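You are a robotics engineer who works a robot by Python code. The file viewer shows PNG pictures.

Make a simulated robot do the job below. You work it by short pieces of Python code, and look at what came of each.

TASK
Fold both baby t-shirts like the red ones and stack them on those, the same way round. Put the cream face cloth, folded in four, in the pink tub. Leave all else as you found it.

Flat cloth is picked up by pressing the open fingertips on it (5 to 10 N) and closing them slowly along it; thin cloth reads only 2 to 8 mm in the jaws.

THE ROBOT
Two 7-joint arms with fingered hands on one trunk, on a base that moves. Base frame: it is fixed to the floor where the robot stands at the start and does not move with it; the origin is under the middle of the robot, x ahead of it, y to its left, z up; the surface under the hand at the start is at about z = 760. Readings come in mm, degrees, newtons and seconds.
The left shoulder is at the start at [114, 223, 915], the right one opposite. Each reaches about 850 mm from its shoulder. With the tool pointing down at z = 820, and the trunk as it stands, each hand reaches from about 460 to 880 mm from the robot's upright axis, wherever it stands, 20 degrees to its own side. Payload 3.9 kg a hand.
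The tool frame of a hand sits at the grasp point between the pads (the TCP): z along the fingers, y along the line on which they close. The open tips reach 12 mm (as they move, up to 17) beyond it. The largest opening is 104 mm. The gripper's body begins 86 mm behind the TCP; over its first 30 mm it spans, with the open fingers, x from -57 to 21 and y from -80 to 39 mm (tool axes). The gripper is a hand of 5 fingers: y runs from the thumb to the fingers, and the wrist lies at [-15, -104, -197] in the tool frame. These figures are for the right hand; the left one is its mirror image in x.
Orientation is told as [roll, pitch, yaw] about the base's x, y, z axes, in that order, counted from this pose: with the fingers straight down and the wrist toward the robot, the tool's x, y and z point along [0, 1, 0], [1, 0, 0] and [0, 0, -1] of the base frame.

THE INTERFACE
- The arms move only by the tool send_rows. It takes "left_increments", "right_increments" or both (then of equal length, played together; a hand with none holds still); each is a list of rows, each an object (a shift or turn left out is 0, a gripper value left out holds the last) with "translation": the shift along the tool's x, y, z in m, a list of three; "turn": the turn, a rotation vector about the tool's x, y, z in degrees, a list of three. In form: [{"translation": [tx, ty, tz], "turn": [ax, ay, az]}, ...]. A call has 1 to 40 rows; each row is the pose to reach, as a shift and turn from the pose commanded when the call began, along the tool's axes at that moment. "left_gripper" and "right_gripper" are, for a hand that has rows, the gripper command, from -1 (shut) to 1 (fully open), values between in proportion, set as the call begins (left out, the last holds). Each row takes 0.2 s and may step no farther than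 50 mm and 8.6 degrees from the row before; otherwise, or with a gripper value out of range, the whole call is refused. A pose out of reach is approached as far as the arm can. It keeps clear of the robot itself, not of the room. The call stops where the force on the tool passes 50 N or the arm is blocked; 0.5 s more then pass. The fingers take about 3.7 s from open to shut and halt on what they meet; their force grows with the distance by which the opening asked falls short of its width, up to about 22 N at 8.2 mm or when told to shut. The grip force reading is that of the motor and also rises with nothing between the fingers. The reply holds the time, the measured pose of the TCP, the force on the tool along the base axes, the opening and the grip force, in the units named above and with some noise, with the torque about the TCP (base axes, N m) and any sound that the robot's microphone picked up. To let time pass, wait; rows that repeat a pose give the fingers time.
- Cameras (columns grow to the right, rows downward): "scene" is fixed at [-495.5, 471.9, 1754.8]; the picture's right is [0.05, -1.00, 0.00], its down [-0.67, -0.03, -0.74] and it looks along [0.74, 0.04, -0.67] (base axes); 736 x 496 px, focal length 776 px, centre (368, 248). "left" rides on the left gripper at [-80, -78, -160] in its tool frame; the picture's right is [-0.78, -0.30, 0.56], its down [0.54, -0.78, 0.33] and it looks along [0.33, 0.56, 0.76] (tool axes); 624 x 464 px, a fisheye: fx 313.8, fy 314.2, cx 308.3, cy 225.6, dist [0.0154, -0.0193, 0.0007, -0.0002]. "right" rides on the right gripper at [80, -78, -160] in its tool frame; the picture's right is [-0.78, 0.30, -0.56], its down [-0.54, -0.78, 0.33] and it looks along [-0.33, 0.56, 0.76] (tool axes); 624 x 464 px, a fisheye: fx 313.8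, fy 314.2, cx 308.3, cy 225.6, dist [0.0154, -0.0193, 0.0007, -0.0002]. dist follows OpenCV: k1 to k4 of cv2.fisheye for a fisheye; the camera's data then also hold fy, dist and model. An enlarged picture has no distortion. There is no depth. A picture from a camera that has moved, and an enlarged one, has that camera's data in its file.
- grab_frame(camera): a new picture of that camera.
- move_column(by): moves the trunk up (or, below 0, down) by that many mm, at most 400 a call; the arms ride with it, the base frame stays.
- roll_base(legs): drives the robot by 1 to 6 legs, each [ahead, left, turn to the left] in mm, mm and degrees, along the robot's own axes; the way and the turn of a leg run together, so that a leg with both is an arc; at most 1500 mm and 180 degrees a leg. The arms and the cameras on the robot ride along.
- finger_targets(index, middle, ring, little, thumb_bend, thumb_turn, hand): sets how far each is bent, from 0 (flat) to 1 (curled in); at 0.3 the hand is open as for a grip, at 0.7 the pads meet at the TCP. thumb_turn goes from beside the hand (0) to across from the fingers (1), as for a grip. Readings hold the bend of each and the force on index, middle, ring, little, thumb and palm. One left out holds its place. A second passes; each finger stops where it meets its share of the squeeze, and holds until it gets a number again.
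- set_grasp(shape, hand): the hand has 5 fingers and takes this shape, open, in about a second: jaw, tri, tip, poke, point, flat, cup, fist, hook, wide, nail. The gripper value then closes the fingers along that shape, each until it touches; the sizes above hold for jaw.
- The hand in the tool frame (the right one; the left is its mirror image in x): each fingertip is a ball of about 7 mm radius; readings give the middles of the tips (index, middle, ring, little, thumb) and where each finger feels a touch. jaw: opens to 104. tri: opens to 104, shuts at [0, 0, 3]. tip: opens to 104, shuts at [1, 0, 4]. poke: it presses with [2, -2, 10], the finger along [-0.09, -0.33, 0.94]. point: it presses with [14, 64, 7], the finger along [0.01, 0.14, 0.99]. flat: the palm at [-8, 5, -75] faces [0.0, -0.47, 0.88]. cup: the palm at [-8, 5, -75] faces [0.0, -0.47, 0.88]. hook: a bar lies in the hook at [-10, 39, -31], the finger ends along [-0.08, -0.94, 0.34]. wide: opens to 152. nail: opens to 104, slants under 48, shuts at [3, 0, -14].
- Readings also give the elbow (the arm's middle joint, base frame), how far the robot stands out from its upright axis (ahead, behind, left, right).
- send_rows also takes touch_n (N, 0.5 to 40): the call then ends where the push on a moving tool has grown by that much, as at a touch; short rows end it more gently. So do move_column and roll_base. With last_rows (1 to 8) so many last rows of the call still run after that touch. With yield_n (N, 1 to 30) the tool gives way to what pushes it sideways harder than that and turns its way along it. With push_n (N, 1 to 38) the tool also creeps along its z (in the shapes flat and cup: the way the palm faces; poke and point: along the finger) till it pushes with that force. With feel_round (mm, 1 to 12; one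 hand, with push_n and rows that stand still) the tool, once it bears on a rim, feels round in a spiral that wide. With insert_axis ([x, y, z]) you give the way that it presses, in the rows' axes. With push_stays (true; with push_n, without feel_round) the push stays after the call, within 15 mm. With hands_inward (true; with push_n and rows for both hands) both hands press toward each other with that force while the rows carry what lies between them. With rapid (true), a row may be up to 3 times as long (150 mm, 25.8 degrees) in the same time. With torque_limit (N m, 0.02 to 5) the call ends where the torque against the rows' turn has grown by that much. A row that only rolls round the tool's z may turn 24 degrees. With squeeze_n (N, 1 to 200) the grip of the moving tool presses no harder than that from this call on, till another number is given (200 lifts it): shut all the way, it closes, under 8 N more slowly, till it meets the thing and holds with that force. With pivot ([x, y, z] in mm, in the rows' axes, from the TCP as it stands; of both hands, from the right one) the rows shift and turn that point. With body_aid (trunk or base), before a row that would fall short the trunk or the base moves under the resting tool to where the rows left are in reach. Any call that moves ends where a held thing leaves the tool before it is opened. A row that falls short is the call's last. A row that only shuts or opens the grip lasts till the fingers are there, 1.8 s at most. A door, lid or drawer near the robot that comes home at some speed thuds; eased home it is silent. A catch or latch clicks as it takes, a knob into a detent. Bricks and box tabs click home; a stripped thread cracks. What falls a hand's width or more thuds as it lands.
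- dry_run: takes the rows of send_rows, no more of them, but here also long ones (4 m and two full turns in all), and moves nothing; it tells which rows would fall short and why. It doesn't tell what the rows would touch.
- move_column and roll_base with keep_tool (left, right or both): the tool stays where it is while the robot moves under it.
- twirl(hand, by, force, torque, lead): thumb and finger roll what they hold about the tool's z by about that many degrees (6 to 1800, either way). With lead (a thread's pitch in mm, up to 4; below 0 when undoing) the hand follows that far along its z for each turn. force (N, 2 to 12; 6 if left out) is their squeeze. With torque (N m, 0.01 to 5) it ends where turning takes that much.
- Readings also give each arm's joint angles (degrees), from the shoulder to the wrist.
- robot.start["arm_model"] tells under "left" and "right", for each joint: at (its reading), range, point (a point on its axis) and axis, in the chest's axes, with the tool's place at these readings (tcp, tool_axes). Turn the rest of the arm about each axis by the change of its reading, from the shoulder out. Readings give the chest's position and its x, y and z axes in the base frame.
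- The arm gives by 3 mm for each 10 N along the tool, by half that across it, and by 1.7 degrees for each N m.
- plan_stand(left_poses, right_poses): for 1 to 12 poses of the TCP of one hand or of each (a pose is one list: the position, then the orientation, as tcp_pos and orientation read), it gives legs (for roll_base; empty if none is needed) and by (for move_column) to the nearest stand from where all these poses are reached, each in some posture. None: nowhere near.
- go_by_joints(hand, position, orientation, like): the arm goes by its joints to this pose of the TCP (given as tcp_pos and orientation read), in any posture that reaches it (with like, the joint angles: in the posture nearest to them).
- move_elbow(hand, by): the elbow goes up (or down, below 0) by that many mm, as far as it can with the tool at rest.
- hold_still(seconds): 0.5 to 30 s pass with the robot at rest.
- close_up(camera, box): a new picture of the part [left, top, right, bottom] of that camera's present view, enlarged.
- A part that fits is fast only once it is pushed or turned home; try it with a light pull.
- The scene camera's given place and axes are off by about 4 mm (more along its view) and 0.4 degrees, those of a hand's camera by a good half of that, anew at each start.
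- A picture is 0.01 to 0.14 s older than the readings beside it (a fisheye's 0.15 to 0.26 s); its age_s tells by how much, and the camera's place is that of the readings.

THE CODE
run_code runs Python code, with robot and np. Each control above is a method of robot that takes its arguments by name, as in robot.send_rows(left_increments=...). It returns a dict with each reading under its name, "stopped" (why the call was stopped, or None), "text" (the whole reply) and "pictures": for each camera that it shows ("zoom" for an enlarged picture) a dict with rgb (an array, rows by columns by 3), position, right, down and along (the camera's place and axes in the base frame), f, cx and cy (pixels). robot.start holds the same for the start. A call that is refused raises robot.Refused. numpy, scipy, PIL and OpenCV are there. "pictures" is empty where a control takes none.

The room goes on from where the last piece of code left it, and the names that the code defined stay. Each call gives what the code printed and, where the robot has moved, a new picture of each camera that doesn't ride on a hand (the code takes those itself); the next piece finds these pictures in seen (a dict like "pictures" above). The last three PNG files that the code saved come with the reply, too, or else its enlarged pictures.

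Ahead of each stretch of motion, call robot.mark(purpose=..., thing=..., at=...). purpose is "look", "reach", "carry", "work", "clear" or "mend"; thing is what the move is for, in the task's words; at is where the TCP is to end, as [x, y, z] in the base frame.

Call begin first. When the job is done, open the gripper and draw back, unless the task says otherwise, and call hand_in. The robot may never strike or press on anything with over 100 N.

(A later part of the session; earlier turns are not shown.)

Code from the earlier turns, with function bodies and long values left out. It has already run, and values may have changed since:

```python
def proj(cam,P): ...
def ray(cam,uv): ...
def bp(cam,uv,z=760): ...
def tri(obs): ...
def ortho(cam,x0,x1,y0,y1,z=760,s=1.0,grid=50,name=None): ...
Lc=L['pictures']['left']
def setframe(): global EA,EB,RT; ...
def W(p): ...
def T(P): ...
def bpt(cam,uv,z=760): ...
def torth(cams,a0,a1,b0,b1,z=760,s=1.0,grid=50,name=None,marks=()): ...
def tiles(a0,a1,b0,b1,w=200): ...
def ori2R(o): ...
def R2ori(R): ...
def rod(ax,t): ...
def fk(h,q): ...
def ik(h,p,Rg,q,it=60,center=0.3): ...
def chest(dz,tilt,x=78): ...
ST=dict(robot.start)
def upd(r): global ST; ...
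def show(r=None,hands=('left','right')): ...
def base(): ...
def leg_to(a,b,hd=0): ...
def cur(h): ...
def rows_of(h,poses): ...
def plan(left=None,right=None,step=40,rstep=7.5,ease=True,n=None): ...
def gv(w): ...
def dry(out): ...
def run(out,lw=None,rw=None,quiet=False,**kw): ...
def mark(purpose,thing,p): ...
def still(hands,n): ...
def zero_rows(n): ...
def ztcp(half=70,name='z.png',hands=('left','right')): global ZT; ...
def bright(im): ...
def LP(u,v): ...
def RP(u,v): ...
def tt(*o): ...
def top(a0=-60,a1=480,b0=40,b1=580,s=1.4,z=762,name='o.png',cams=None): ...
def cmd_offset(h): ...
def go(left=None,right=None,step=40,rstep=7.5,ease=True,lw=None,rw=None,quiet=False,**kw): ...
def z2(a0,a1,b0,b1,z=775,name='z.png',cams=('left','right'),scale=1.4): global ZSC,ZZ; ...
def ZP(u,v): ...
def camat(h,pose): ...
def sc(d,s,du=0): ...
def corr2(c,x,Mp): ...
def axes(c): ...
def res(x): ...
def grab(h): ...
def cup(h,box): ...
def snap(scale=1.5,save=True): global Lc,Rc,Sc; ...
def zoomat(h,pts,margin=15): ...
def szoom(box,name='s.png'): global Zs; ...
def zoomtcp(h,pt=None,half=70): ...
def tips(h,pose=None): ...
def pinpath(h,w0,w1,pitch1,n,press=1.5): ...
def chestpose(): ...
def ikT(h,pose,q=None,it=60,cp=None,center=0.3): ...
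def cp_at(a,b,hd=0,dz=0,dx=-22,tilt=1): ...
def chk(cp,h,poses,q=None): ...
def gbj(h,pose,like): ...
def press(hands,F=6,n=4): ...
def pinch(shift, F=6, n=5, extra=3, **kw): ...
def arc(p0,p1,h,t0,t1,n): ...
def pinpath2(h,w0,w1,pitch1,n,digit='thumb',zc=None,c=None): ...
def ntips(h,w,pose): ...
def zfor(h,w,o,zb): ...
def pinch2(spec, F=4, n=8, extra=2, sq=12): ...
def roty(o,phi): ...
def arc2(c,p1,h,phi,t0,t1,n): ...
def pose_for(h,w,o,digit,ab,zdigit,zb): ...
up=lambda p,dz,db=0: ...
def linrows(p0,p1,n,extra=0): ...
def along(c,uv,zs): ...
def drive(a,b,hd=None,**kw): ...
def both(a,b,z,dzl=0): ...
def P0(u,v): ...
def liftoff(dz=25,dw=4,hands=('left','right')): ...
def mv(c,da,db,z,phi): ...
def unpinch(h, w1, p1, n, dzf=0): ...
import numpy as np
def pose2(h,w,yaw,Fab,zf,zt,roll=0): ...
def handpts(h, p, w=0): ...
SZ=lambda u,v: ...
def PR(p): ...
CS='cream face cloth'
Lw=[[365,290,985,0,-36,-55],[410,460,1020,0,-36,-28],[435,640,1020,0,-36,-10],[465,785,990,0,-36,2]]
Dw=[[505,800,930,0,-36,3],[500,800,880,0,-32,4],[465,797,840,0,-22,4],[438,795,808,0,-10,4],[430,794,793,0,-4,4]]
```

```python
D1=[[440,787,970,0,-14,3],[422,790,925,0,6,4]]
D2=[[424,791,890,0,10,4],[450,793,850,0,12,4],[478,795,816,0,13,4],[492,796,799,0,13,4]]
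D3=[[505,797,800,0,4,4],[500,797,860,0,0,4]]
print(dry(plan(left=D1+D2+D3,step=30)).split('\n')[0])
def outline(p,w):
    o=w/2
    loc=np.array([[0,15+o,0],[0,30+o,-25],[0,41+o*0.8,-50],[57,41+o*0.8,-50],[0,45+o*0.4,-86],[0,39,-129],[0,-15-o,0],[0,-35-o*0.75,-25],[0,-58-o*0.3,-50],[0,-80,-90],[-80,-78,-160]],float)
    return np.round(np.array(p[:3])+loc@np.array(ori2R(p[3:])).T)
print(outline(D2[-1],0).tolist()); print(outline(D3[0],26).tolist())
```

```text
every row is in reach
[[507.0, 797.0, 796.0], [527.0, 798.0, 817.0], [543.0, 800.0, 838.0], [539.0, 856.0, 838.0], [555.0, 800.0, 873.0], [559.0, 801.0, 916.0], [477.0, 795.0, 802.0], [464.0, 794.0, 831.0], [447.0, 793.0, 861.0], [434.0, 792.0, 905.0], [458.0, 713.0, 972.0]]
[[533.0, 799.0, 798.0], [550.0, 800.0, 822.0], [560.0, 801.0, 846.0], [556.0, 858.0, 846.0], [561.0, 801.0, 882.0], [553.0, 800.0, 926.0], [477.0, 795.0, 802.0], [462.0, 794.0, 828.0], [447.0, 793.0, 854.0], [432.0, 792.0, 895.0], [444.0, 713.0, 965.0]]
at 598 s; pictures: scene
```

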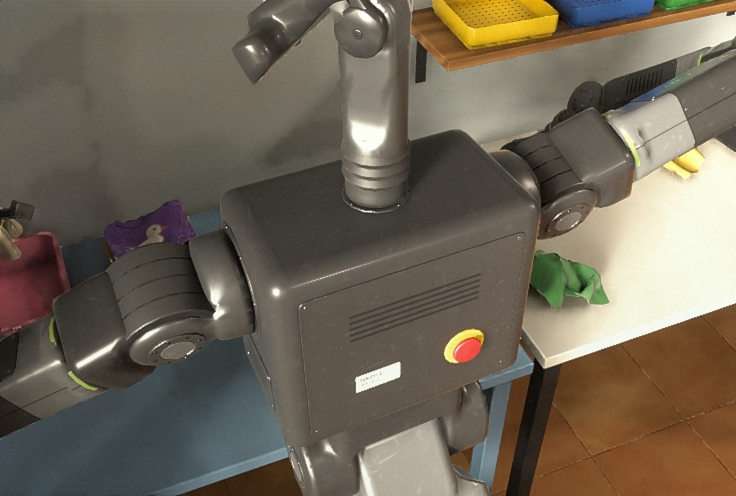

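```python
D1=[[442,788,972,0,-14,3],[422,792,922,0,5,4]]
mark('carry',CS,[481,796,799,0,0,0])
r=go(left=D1,step=22)
snap(); top(320,600,660,930,3,790,cams=(Lc,))
szoom([0,190,130,345])
```

```text
t 599.8 stopped None
left tab [421.9 792.2 922.4] ori [0.1 4.9 3.7] F [-0.2, 0.0, 0.5] w 0.0 gf 18.3 ff [0.1, 0.1, 0.0, 0.1, 0.1, 0.0] q [45, 59, -36, 83, 59, -68, 13]
at 601 s; pictures: scene, hands.png, o.png, s.png
```

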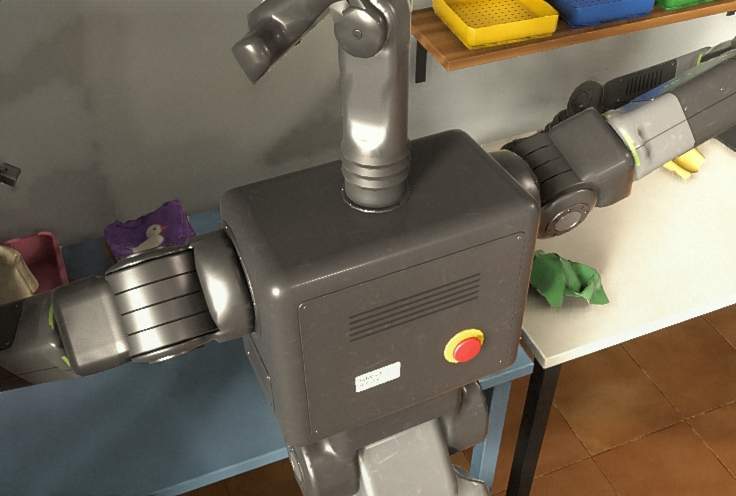

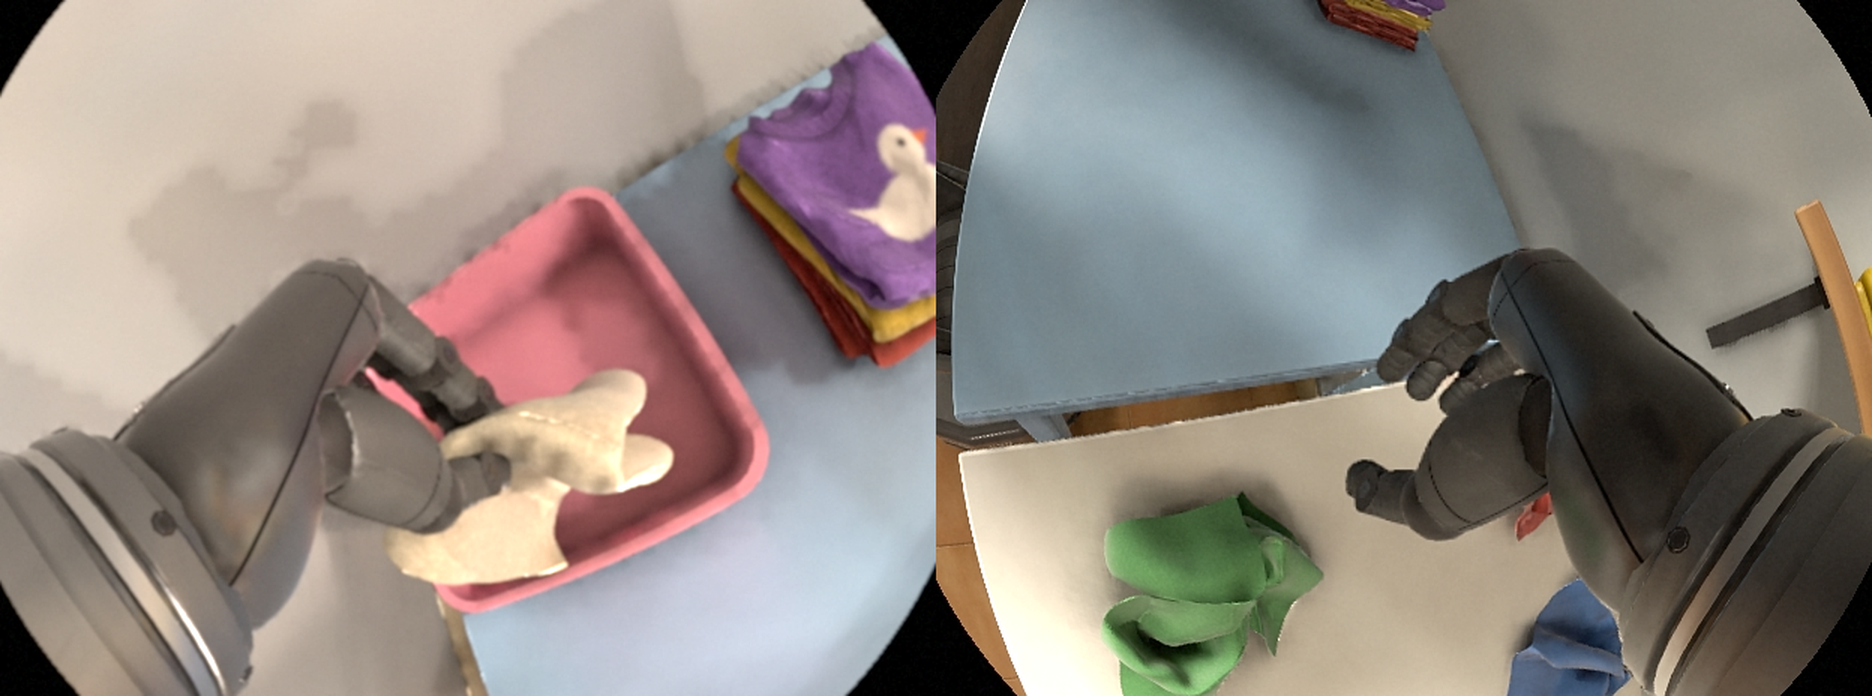

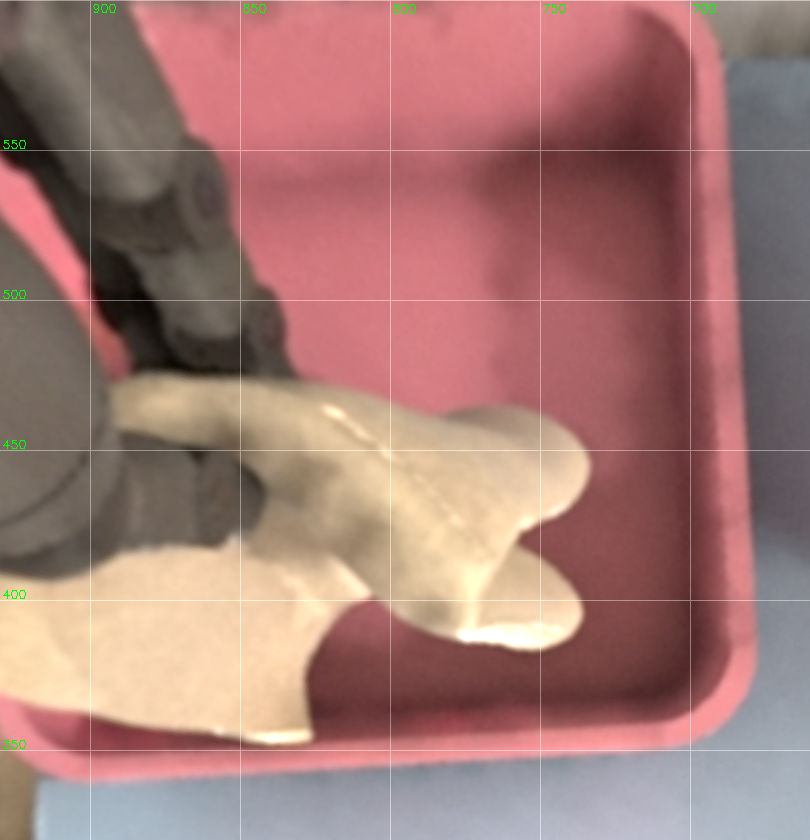

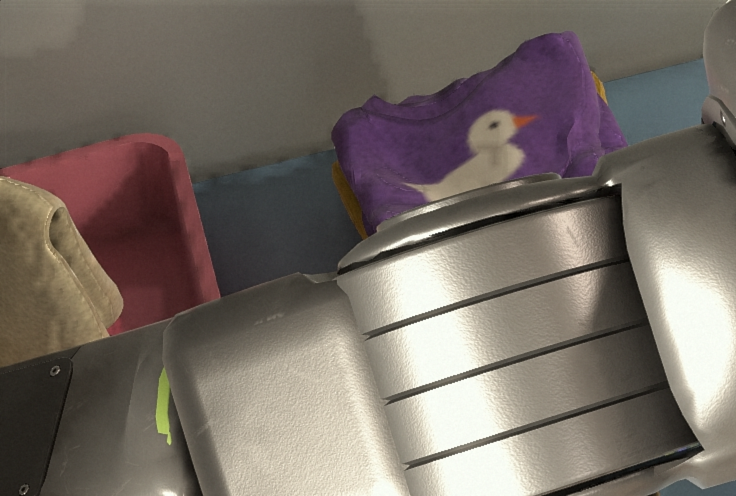

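```python
D2=[[414,794,895,0,18,4],[416,796,876,0,26,4],[430,797,865,0,27,4]]
r=go(left=D2,step=14)
snap(); top(320,600,660,930,3,770,cams=(Lc,))
szoom([0,190,130,345])
```

```text
t 602.8 stopped None
left tab [429.5 797.1 865.1] ori [ 0.1 27.4  4.2] F [0.0, -0.5, 0.6] w 0.0 gf 17.7 ff [0.0, 0.0, 0.0, 0.0, 0.0, 0.0] q [60, 42, -44, 49, 58, -82, -1]
at 604 s; pictures: scene, hands.png, o.png, s.png
```

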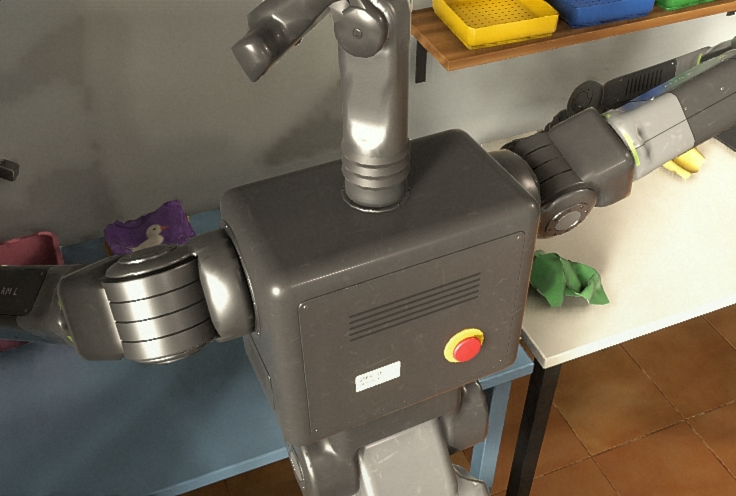

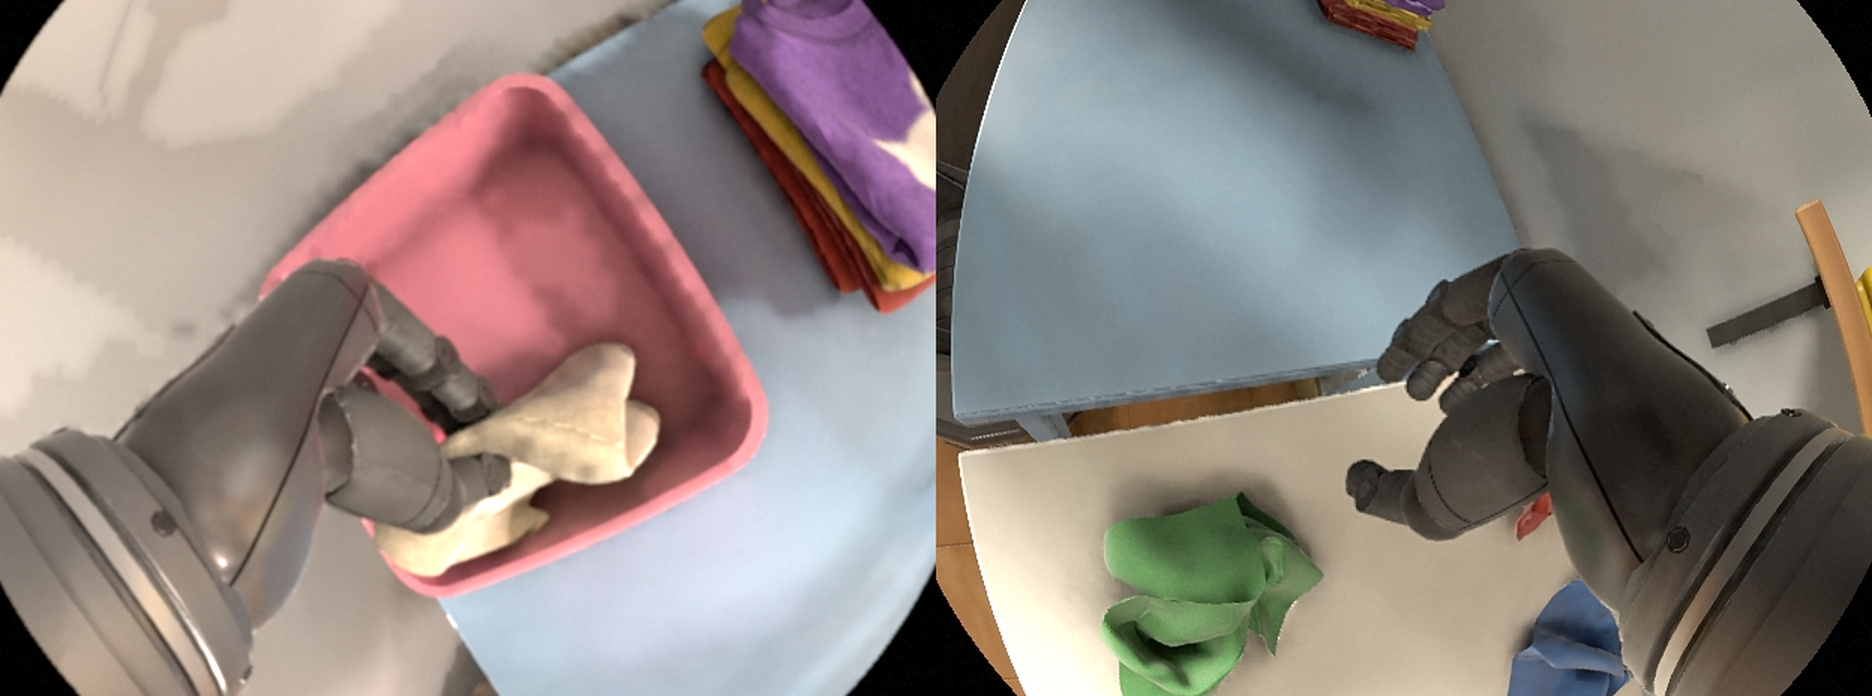

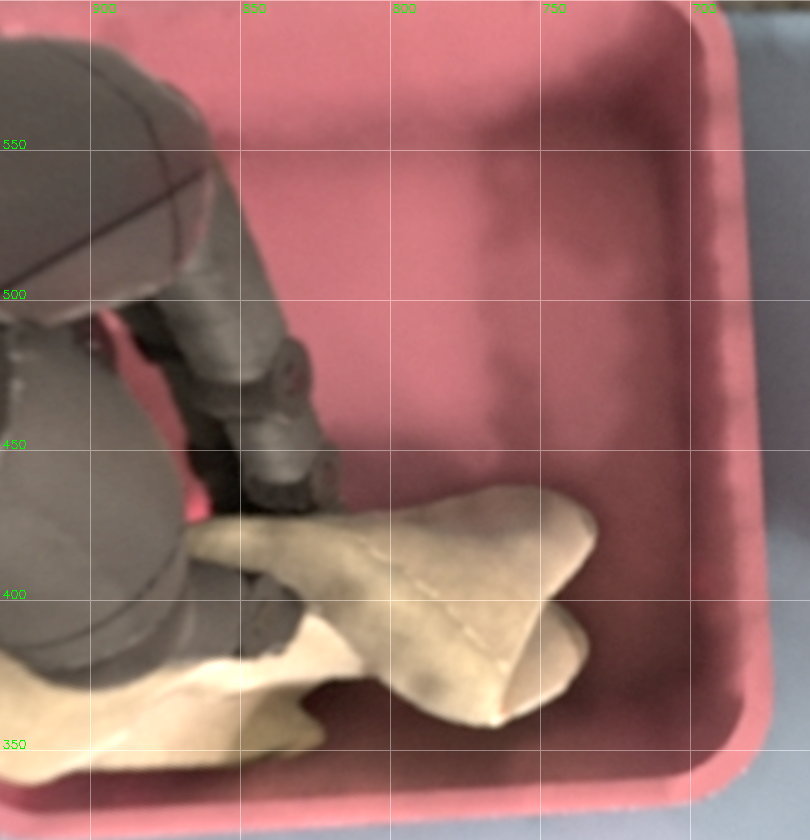

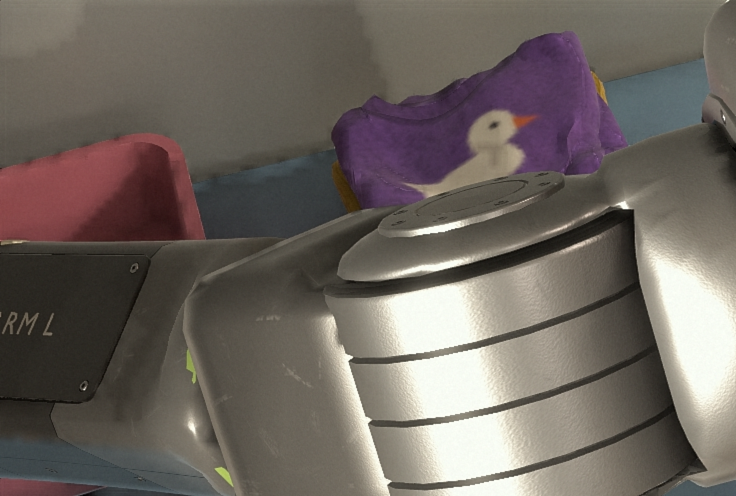

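```python
D3=[[462,798,860,0,22,4],[495,799,848,0,16,4],[503,799,828,0,13,4],[496,799,810,0,11,4],[488,799,800,0,10,4]]
print(outline(D3[2],0).tolist()); print(outline(D3[3],0).tolist())
r=go(left=D3,step=16)
snap(); top(320,600,660,930,3,778,cams=(Lc,))
szoom([0,190,130,345])
```

```text
[[518.0, 800.0, 825.0], [538.0, 801.0, 846.0], [554.0, 803.0, 867.0], [550.0, 859.0, 867.0], [566.0, 803.0, 902.0], [570.0, 804.0, 945.0], [488.0, 798.0, 831.0], [475.0, 797.0, 860.0], [458.0, 796.0, 890.0], [445.0, 795.0, 934.0], [469.0, 716.0, 1001.0]]
[[511.0, 800.0, 807.0], [530.0, 801.0, 829.0], [546.0, 802.0, 851.0], [542.0, 859.0, 851.0], [556.0, 803.0, 886.0], [559.0, 803.0, 929.0], [481.0, 798.0, 813.0], [466.0, 797.0, 841.0], [449.0, 796.0, 870.0], [435.0, 795.0, 914.0], [456.0, 716.0, 982.0]]
t 606.5 stopped None
left tab [488.5 798.5 801.4] ori [-0.2  9.6  4.1] F [0.6, 0.2, 3.4] w 0.0 gf 17.9 ff [0.1, 0.1, 0.1, 0.1, 0.0, 0.0] q [55, 38, -43, 43, 58, -56, -5]
at 607 s; pictures: scene, hands.png, o.png, s.png
```

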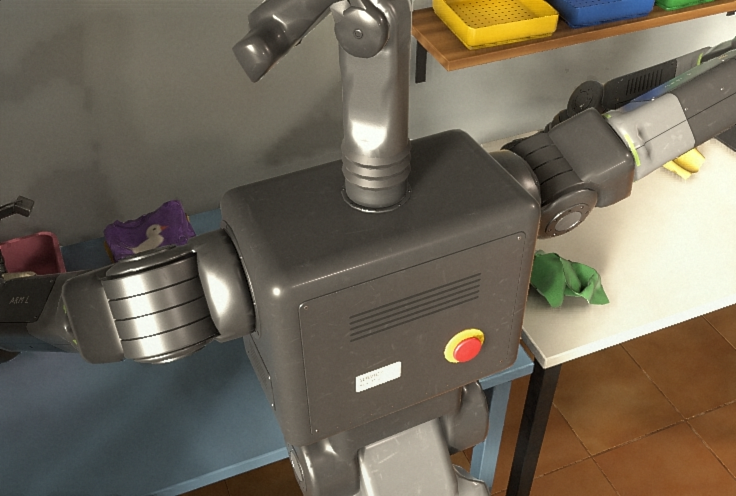

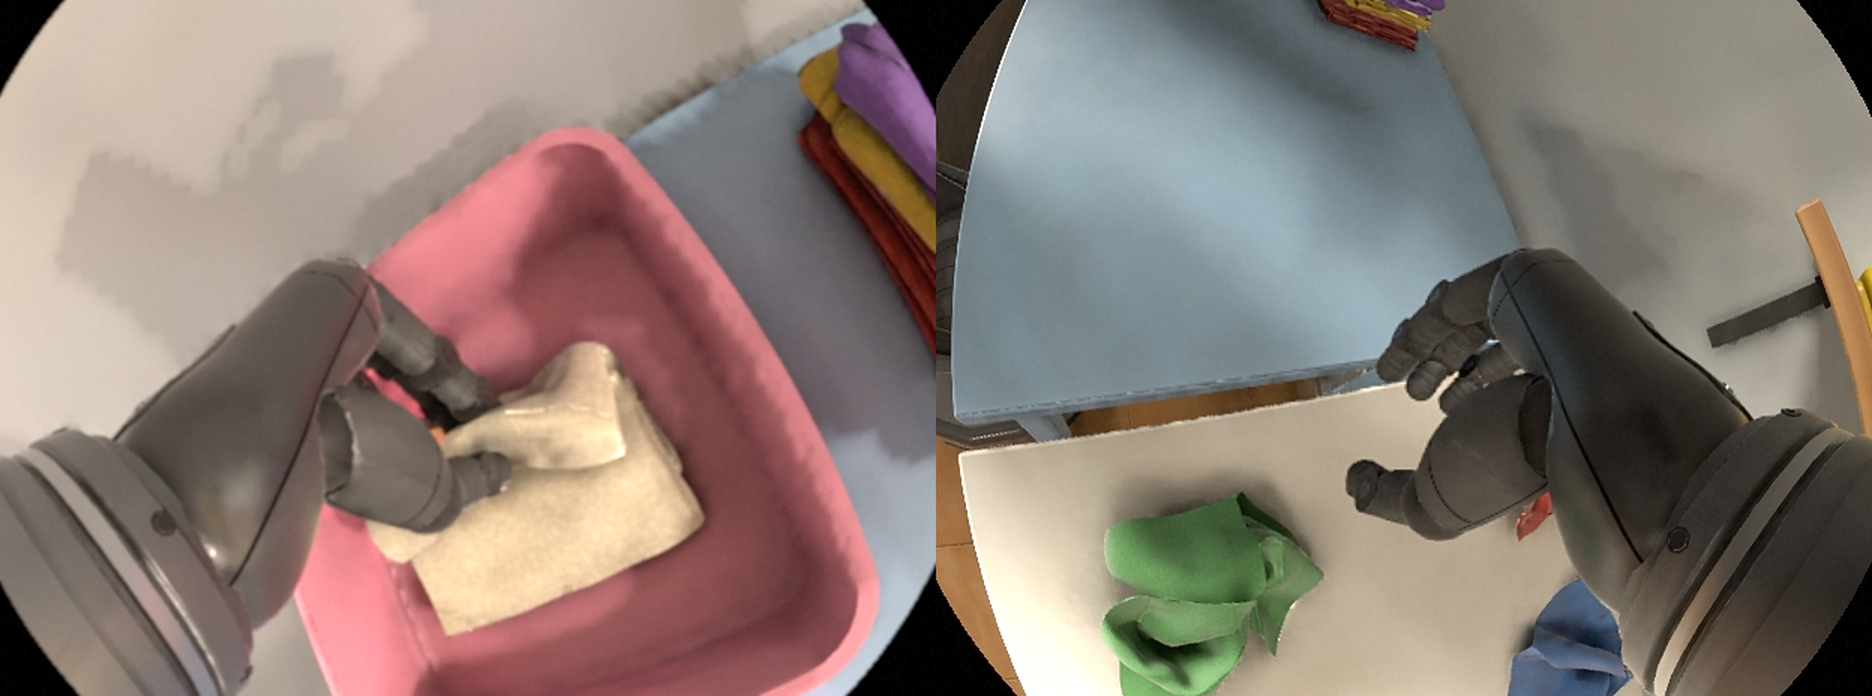

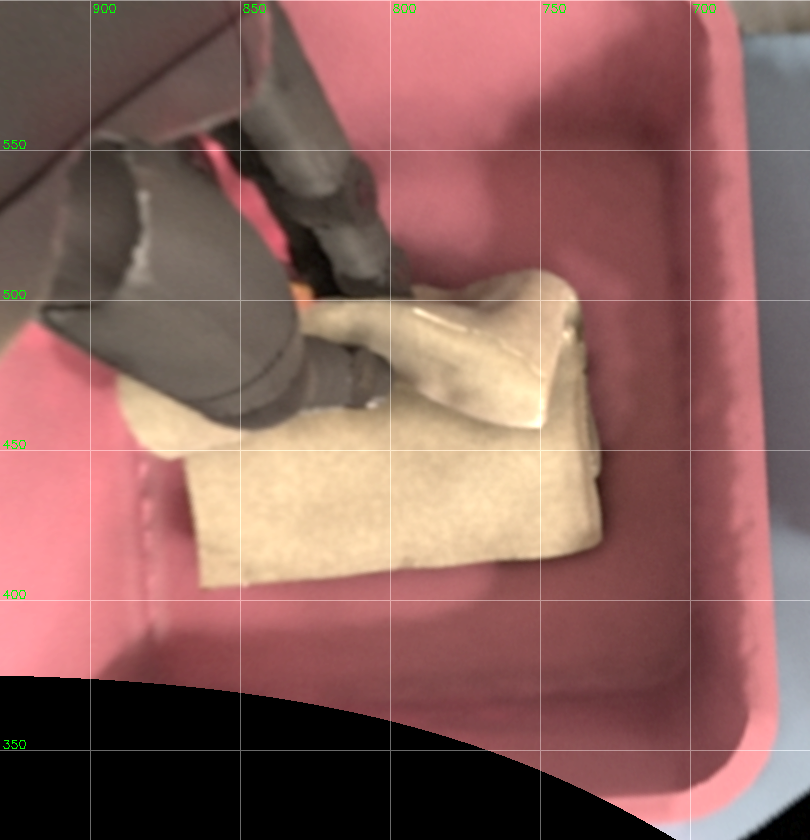

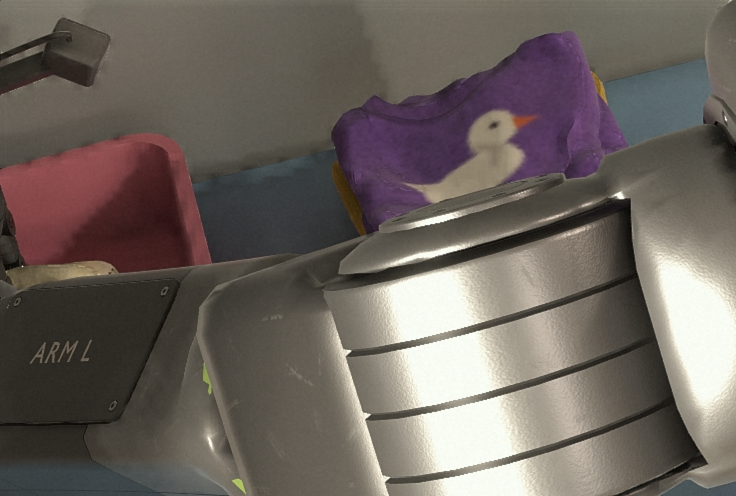

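```python
cl=cur('left')
l1=cl+np.array([-25,-2,0.3,0,0,0])
r=run({'left':linrows(cl,l1,5)})
snap(); top(320,600,660,930,3,778,cams=(Lc,))
szoom([0,190,130,345])
```

```text
t 608.1 stopped None
left tab [463.3 797.  801.9] ori [-0.2  9.7  4.1] F [0.7, -0.3, 3.1] w 0.0 gf 17.8 ff [0.0, 0.0, 0.0, 0.0, 0.0, 0.0] q [49, 44, -42, 54, 58, -58, 1]
at 608 s; pictures: scene, hands.png, o.png, s.png
```

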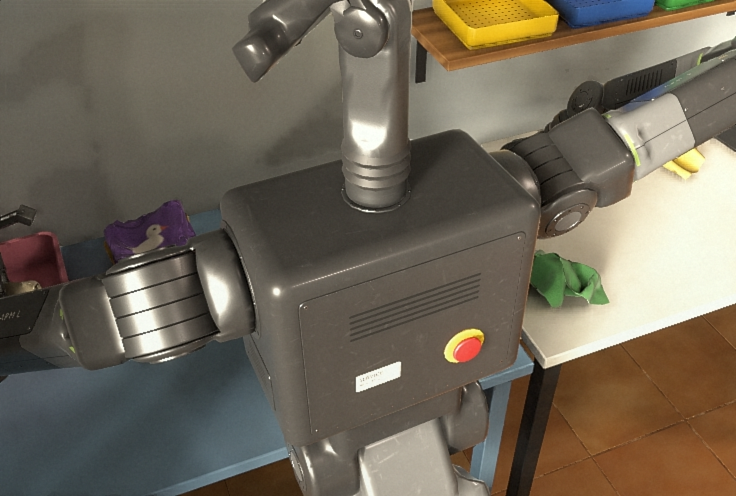

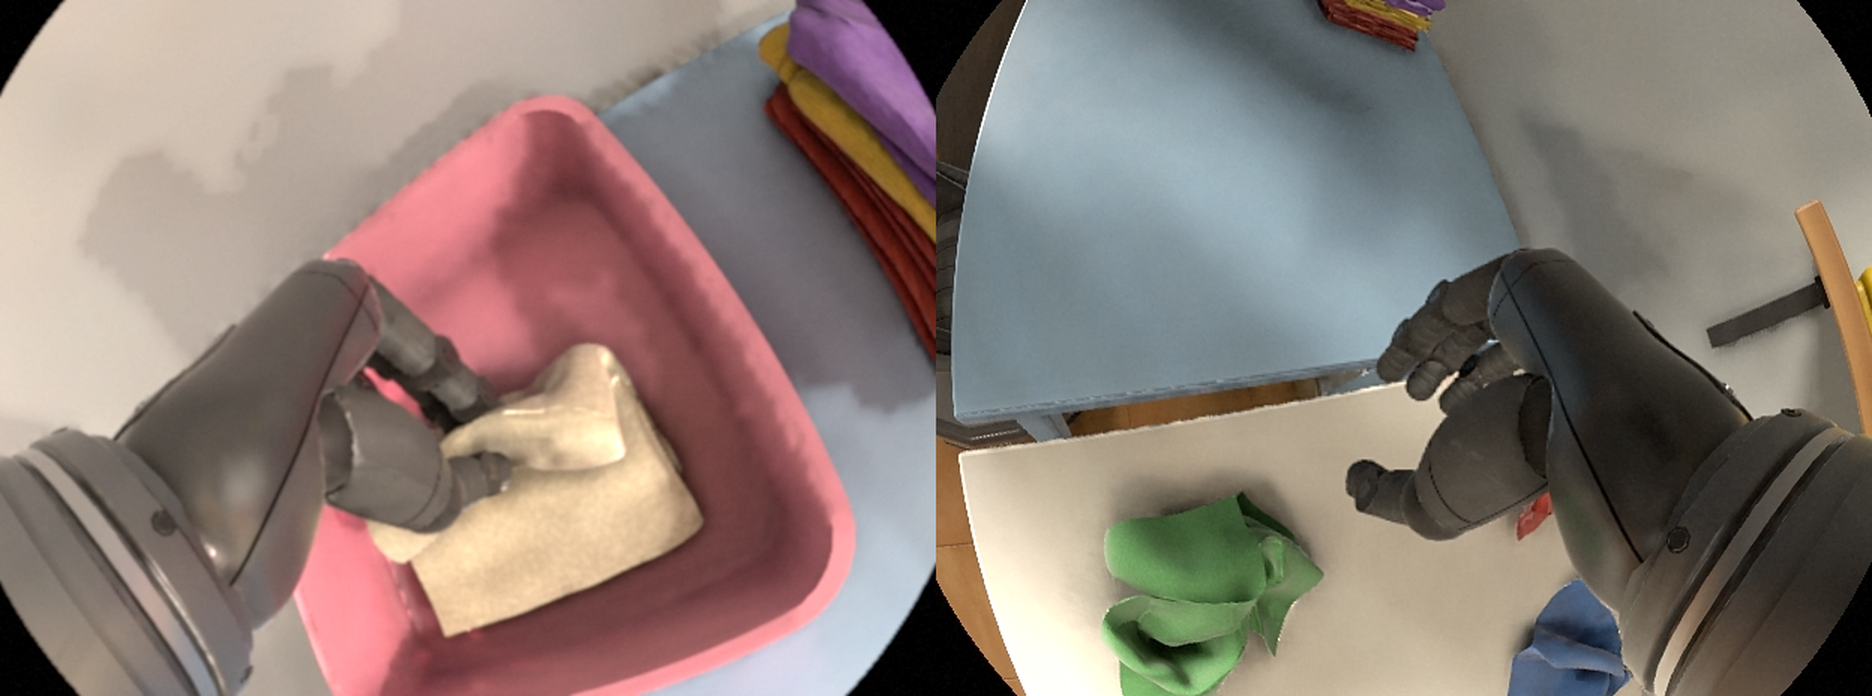

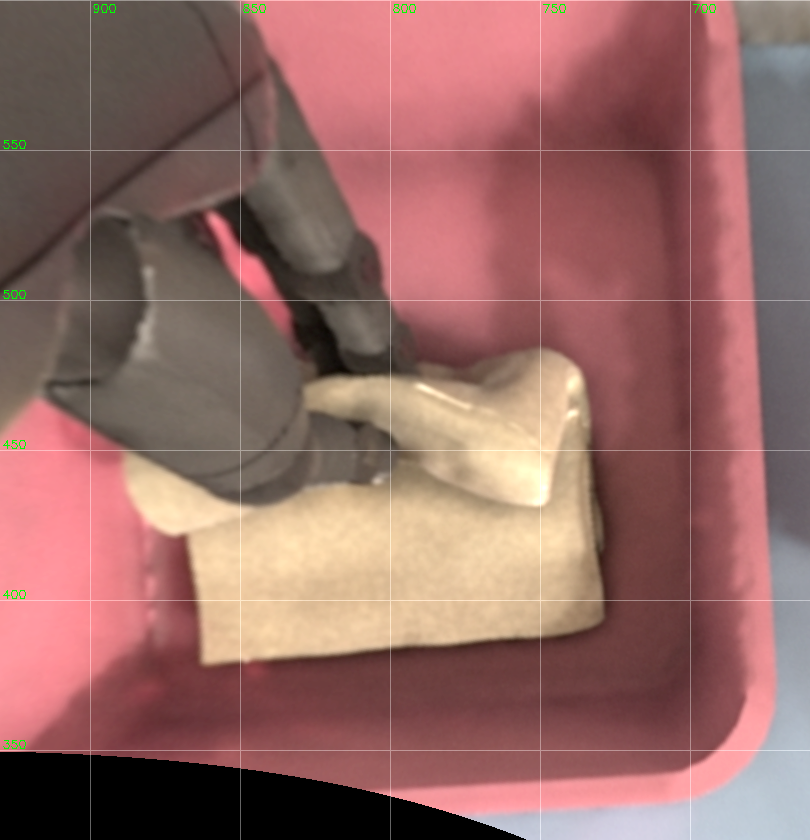

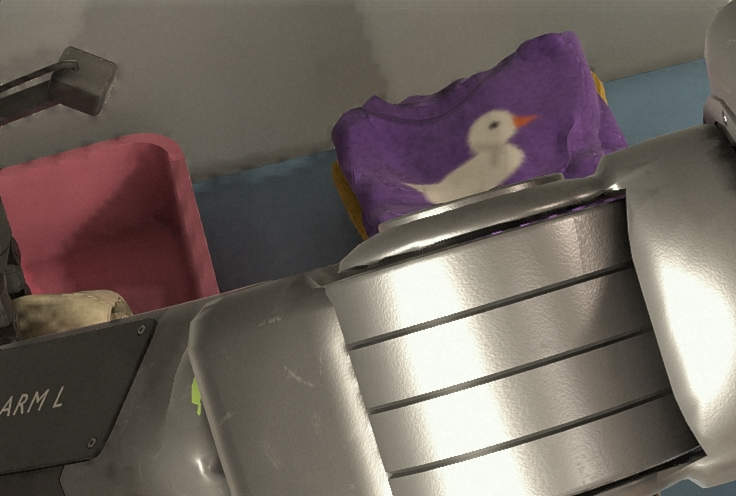

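```python
r=go(left=[[474,798,810,0,8,4],[492,799,809,0,4,4]],step=10,quiet=True)
cl=cur('left')
l1=np.array([508,800,803,0,-12,4.])
print(outline(l1,26).tolist())
mark('clear',CS,[470,797,900,0,0,0])
r=run({'left':linrows(cl,l1,6)},lw=26,quiet=True)
r=go(left=[[506,800,830,0,-12,4],[485,798,880,0,-6,2],[465,797,905,0,0,0]],lw=34,step=25)
snap(); top(320,600,660,930,3,778,cams=(Lc,))
szoom([0,190,130,345])
```

```text
[[535.0, 802.0, 809.0], [545.0, 803.0, 836.0], [548.0, 803.0, 863.0], [544.0, 860.0, 863.0], [539.0, 802.0, 898.0], [519.0, 801.0, 937.0], [481.0, 798.0, 797.0], [459.0, 797.0, 818.0], [437.0, 795.0, 839.0], [411.0, 793.0, 874.0], [404.0, 713.0, 943.0]]
t 613.2 stopped None
left tab [465.  797.4 904.2] ori [0.1 0.1 0.1] F [-0.4, -0.1, 0.8] w 33.5 gf 0.0 ff [0.0, 0.0, 0.0, 0.0, 0.0, 0.1] q [48, 53, -37, 73, 60, -60, 4]
at 613 s; pictures: scene, hands.png, o.png, s.png
```

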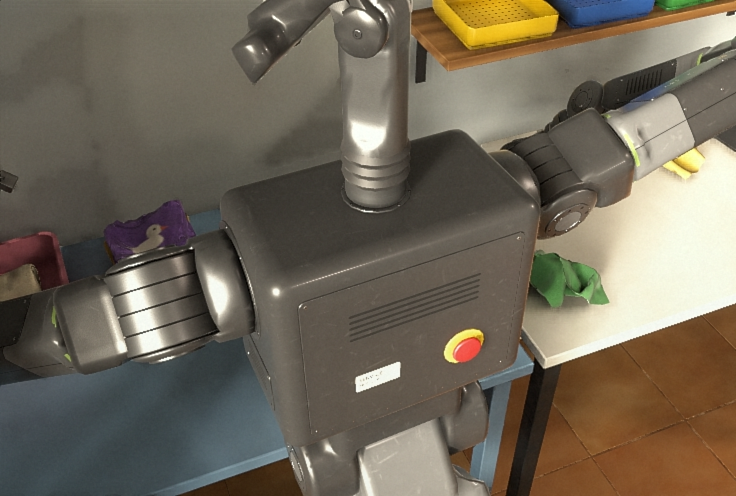

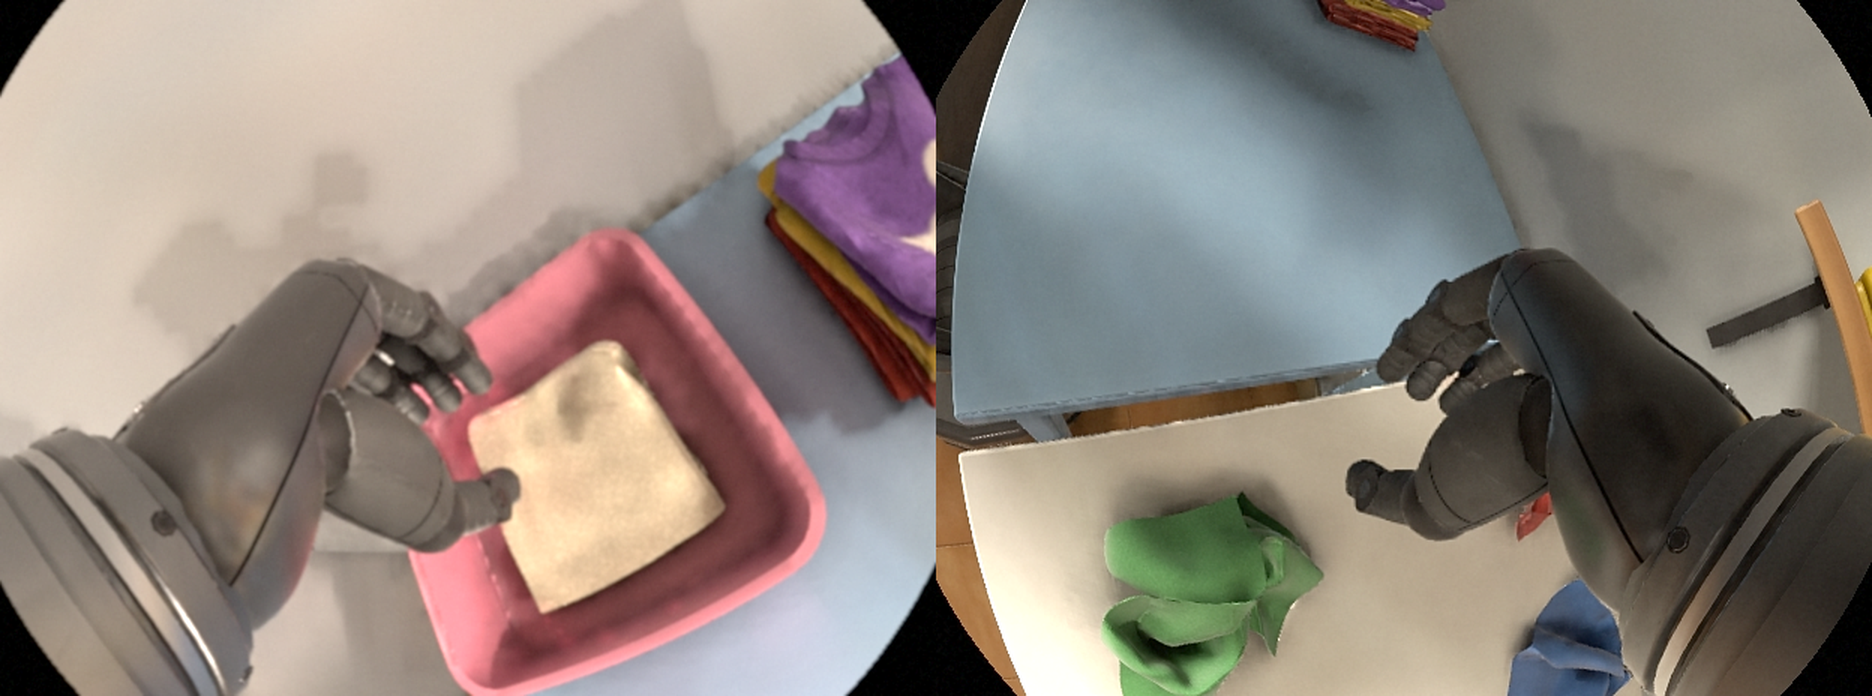

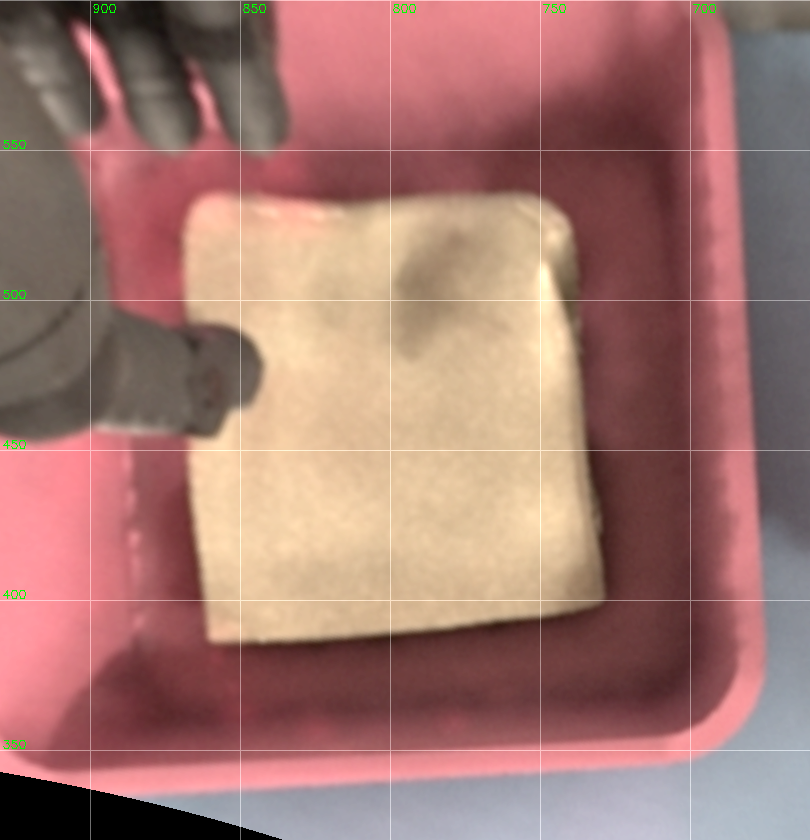

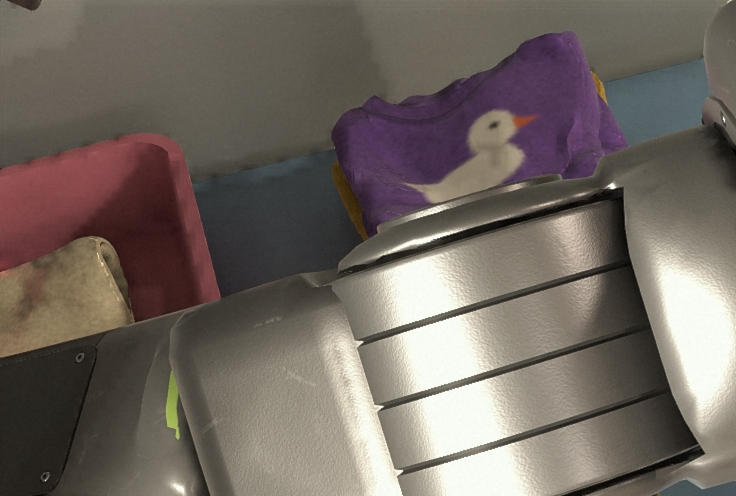

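```python
z2(375,550,715,880,778,name='z.png',cams=('left',))
z2(385,470,715,780,772,name='z3.png',cams=('left',))
```

```text
at 613 s; pictures: z.png, z3.png
```

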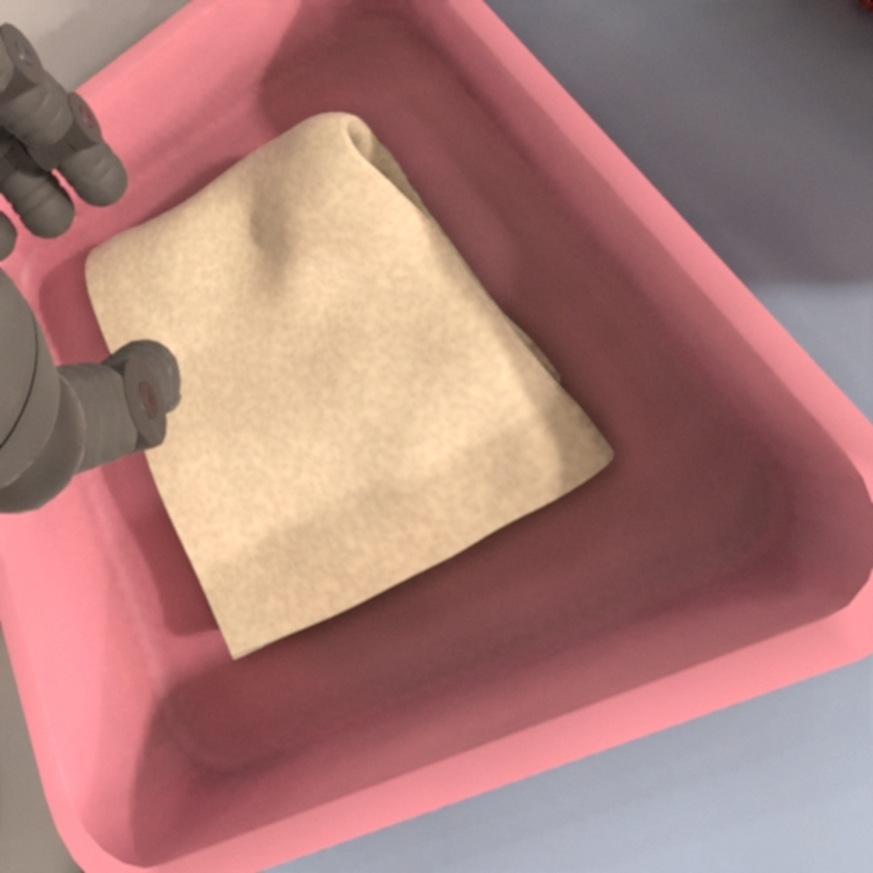

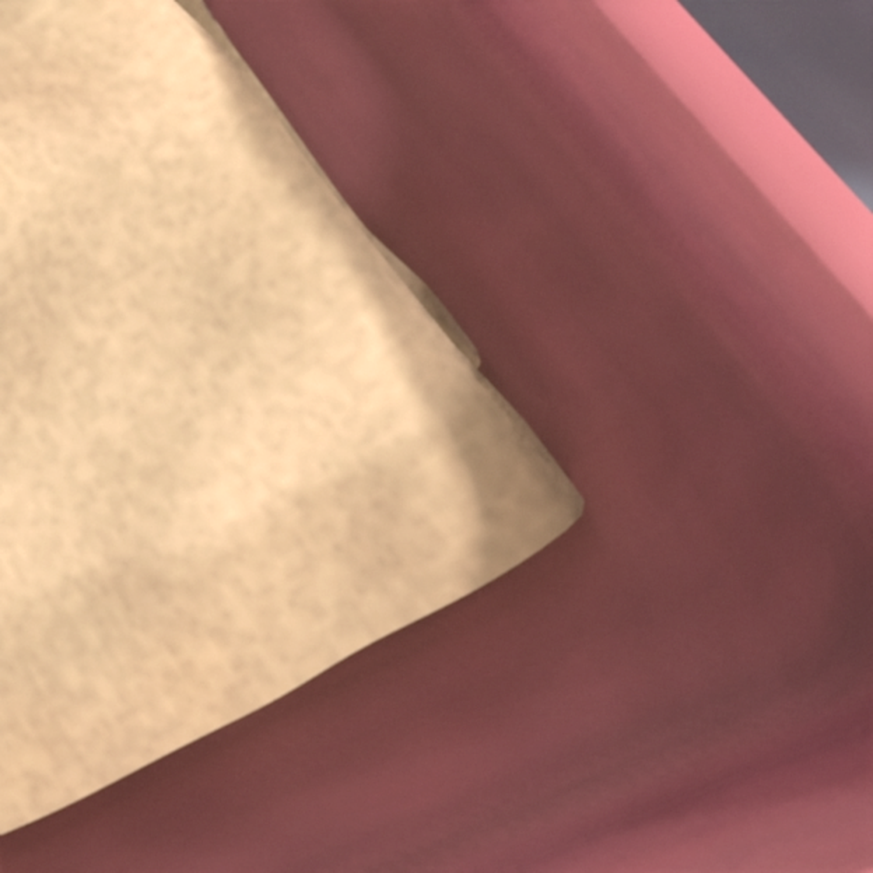

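```python
import inspect
print(cur('left'), cur('right'))
r=robot.grab_frame(camera='left')
from PIL import Image
Image.fromarray(r['pictures']['left']['rgb']).save('/tmp/l_now.png')
szoom([0,190,130,345])
```

```text
[4.65045098e+02 7.97384366e+02 9.04200000e+02 1.00000000e-01
 1.00000000e-01 1.00000000e-01] [ 2.20033100e+02 -5.89456938e+01  9.20700000e+02 -1.00000000e-01
  2.00000000e-01  5.01000000e+01]
at 613 s; pictures: l_now.png, s.png
```

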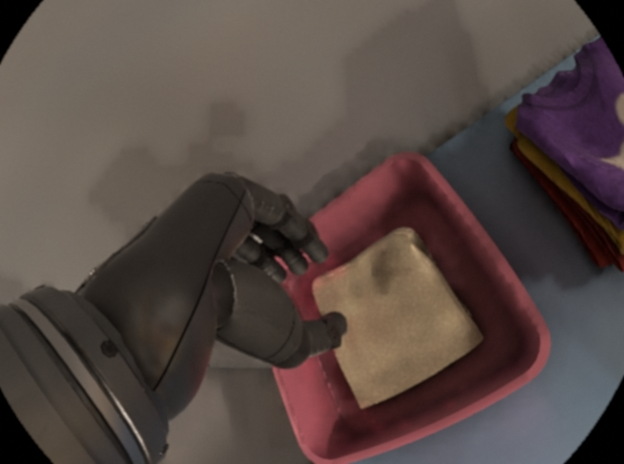

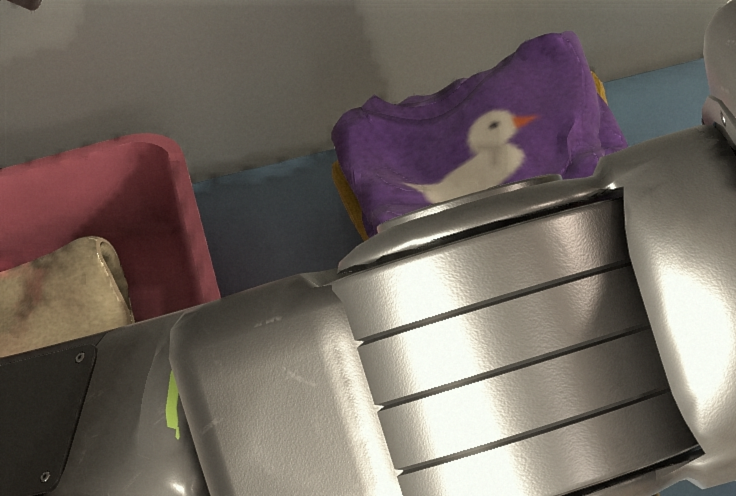

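```python
snap(save=False)
top(340,580,680,910,s=4,z=770,cams=(Lc,),name='o.png')
z2(370,550,715,880,z=770,name='z.png',cams=('left',),scale=1.6)
```

```text
at 613 s; pictures: o.png, z.png
```

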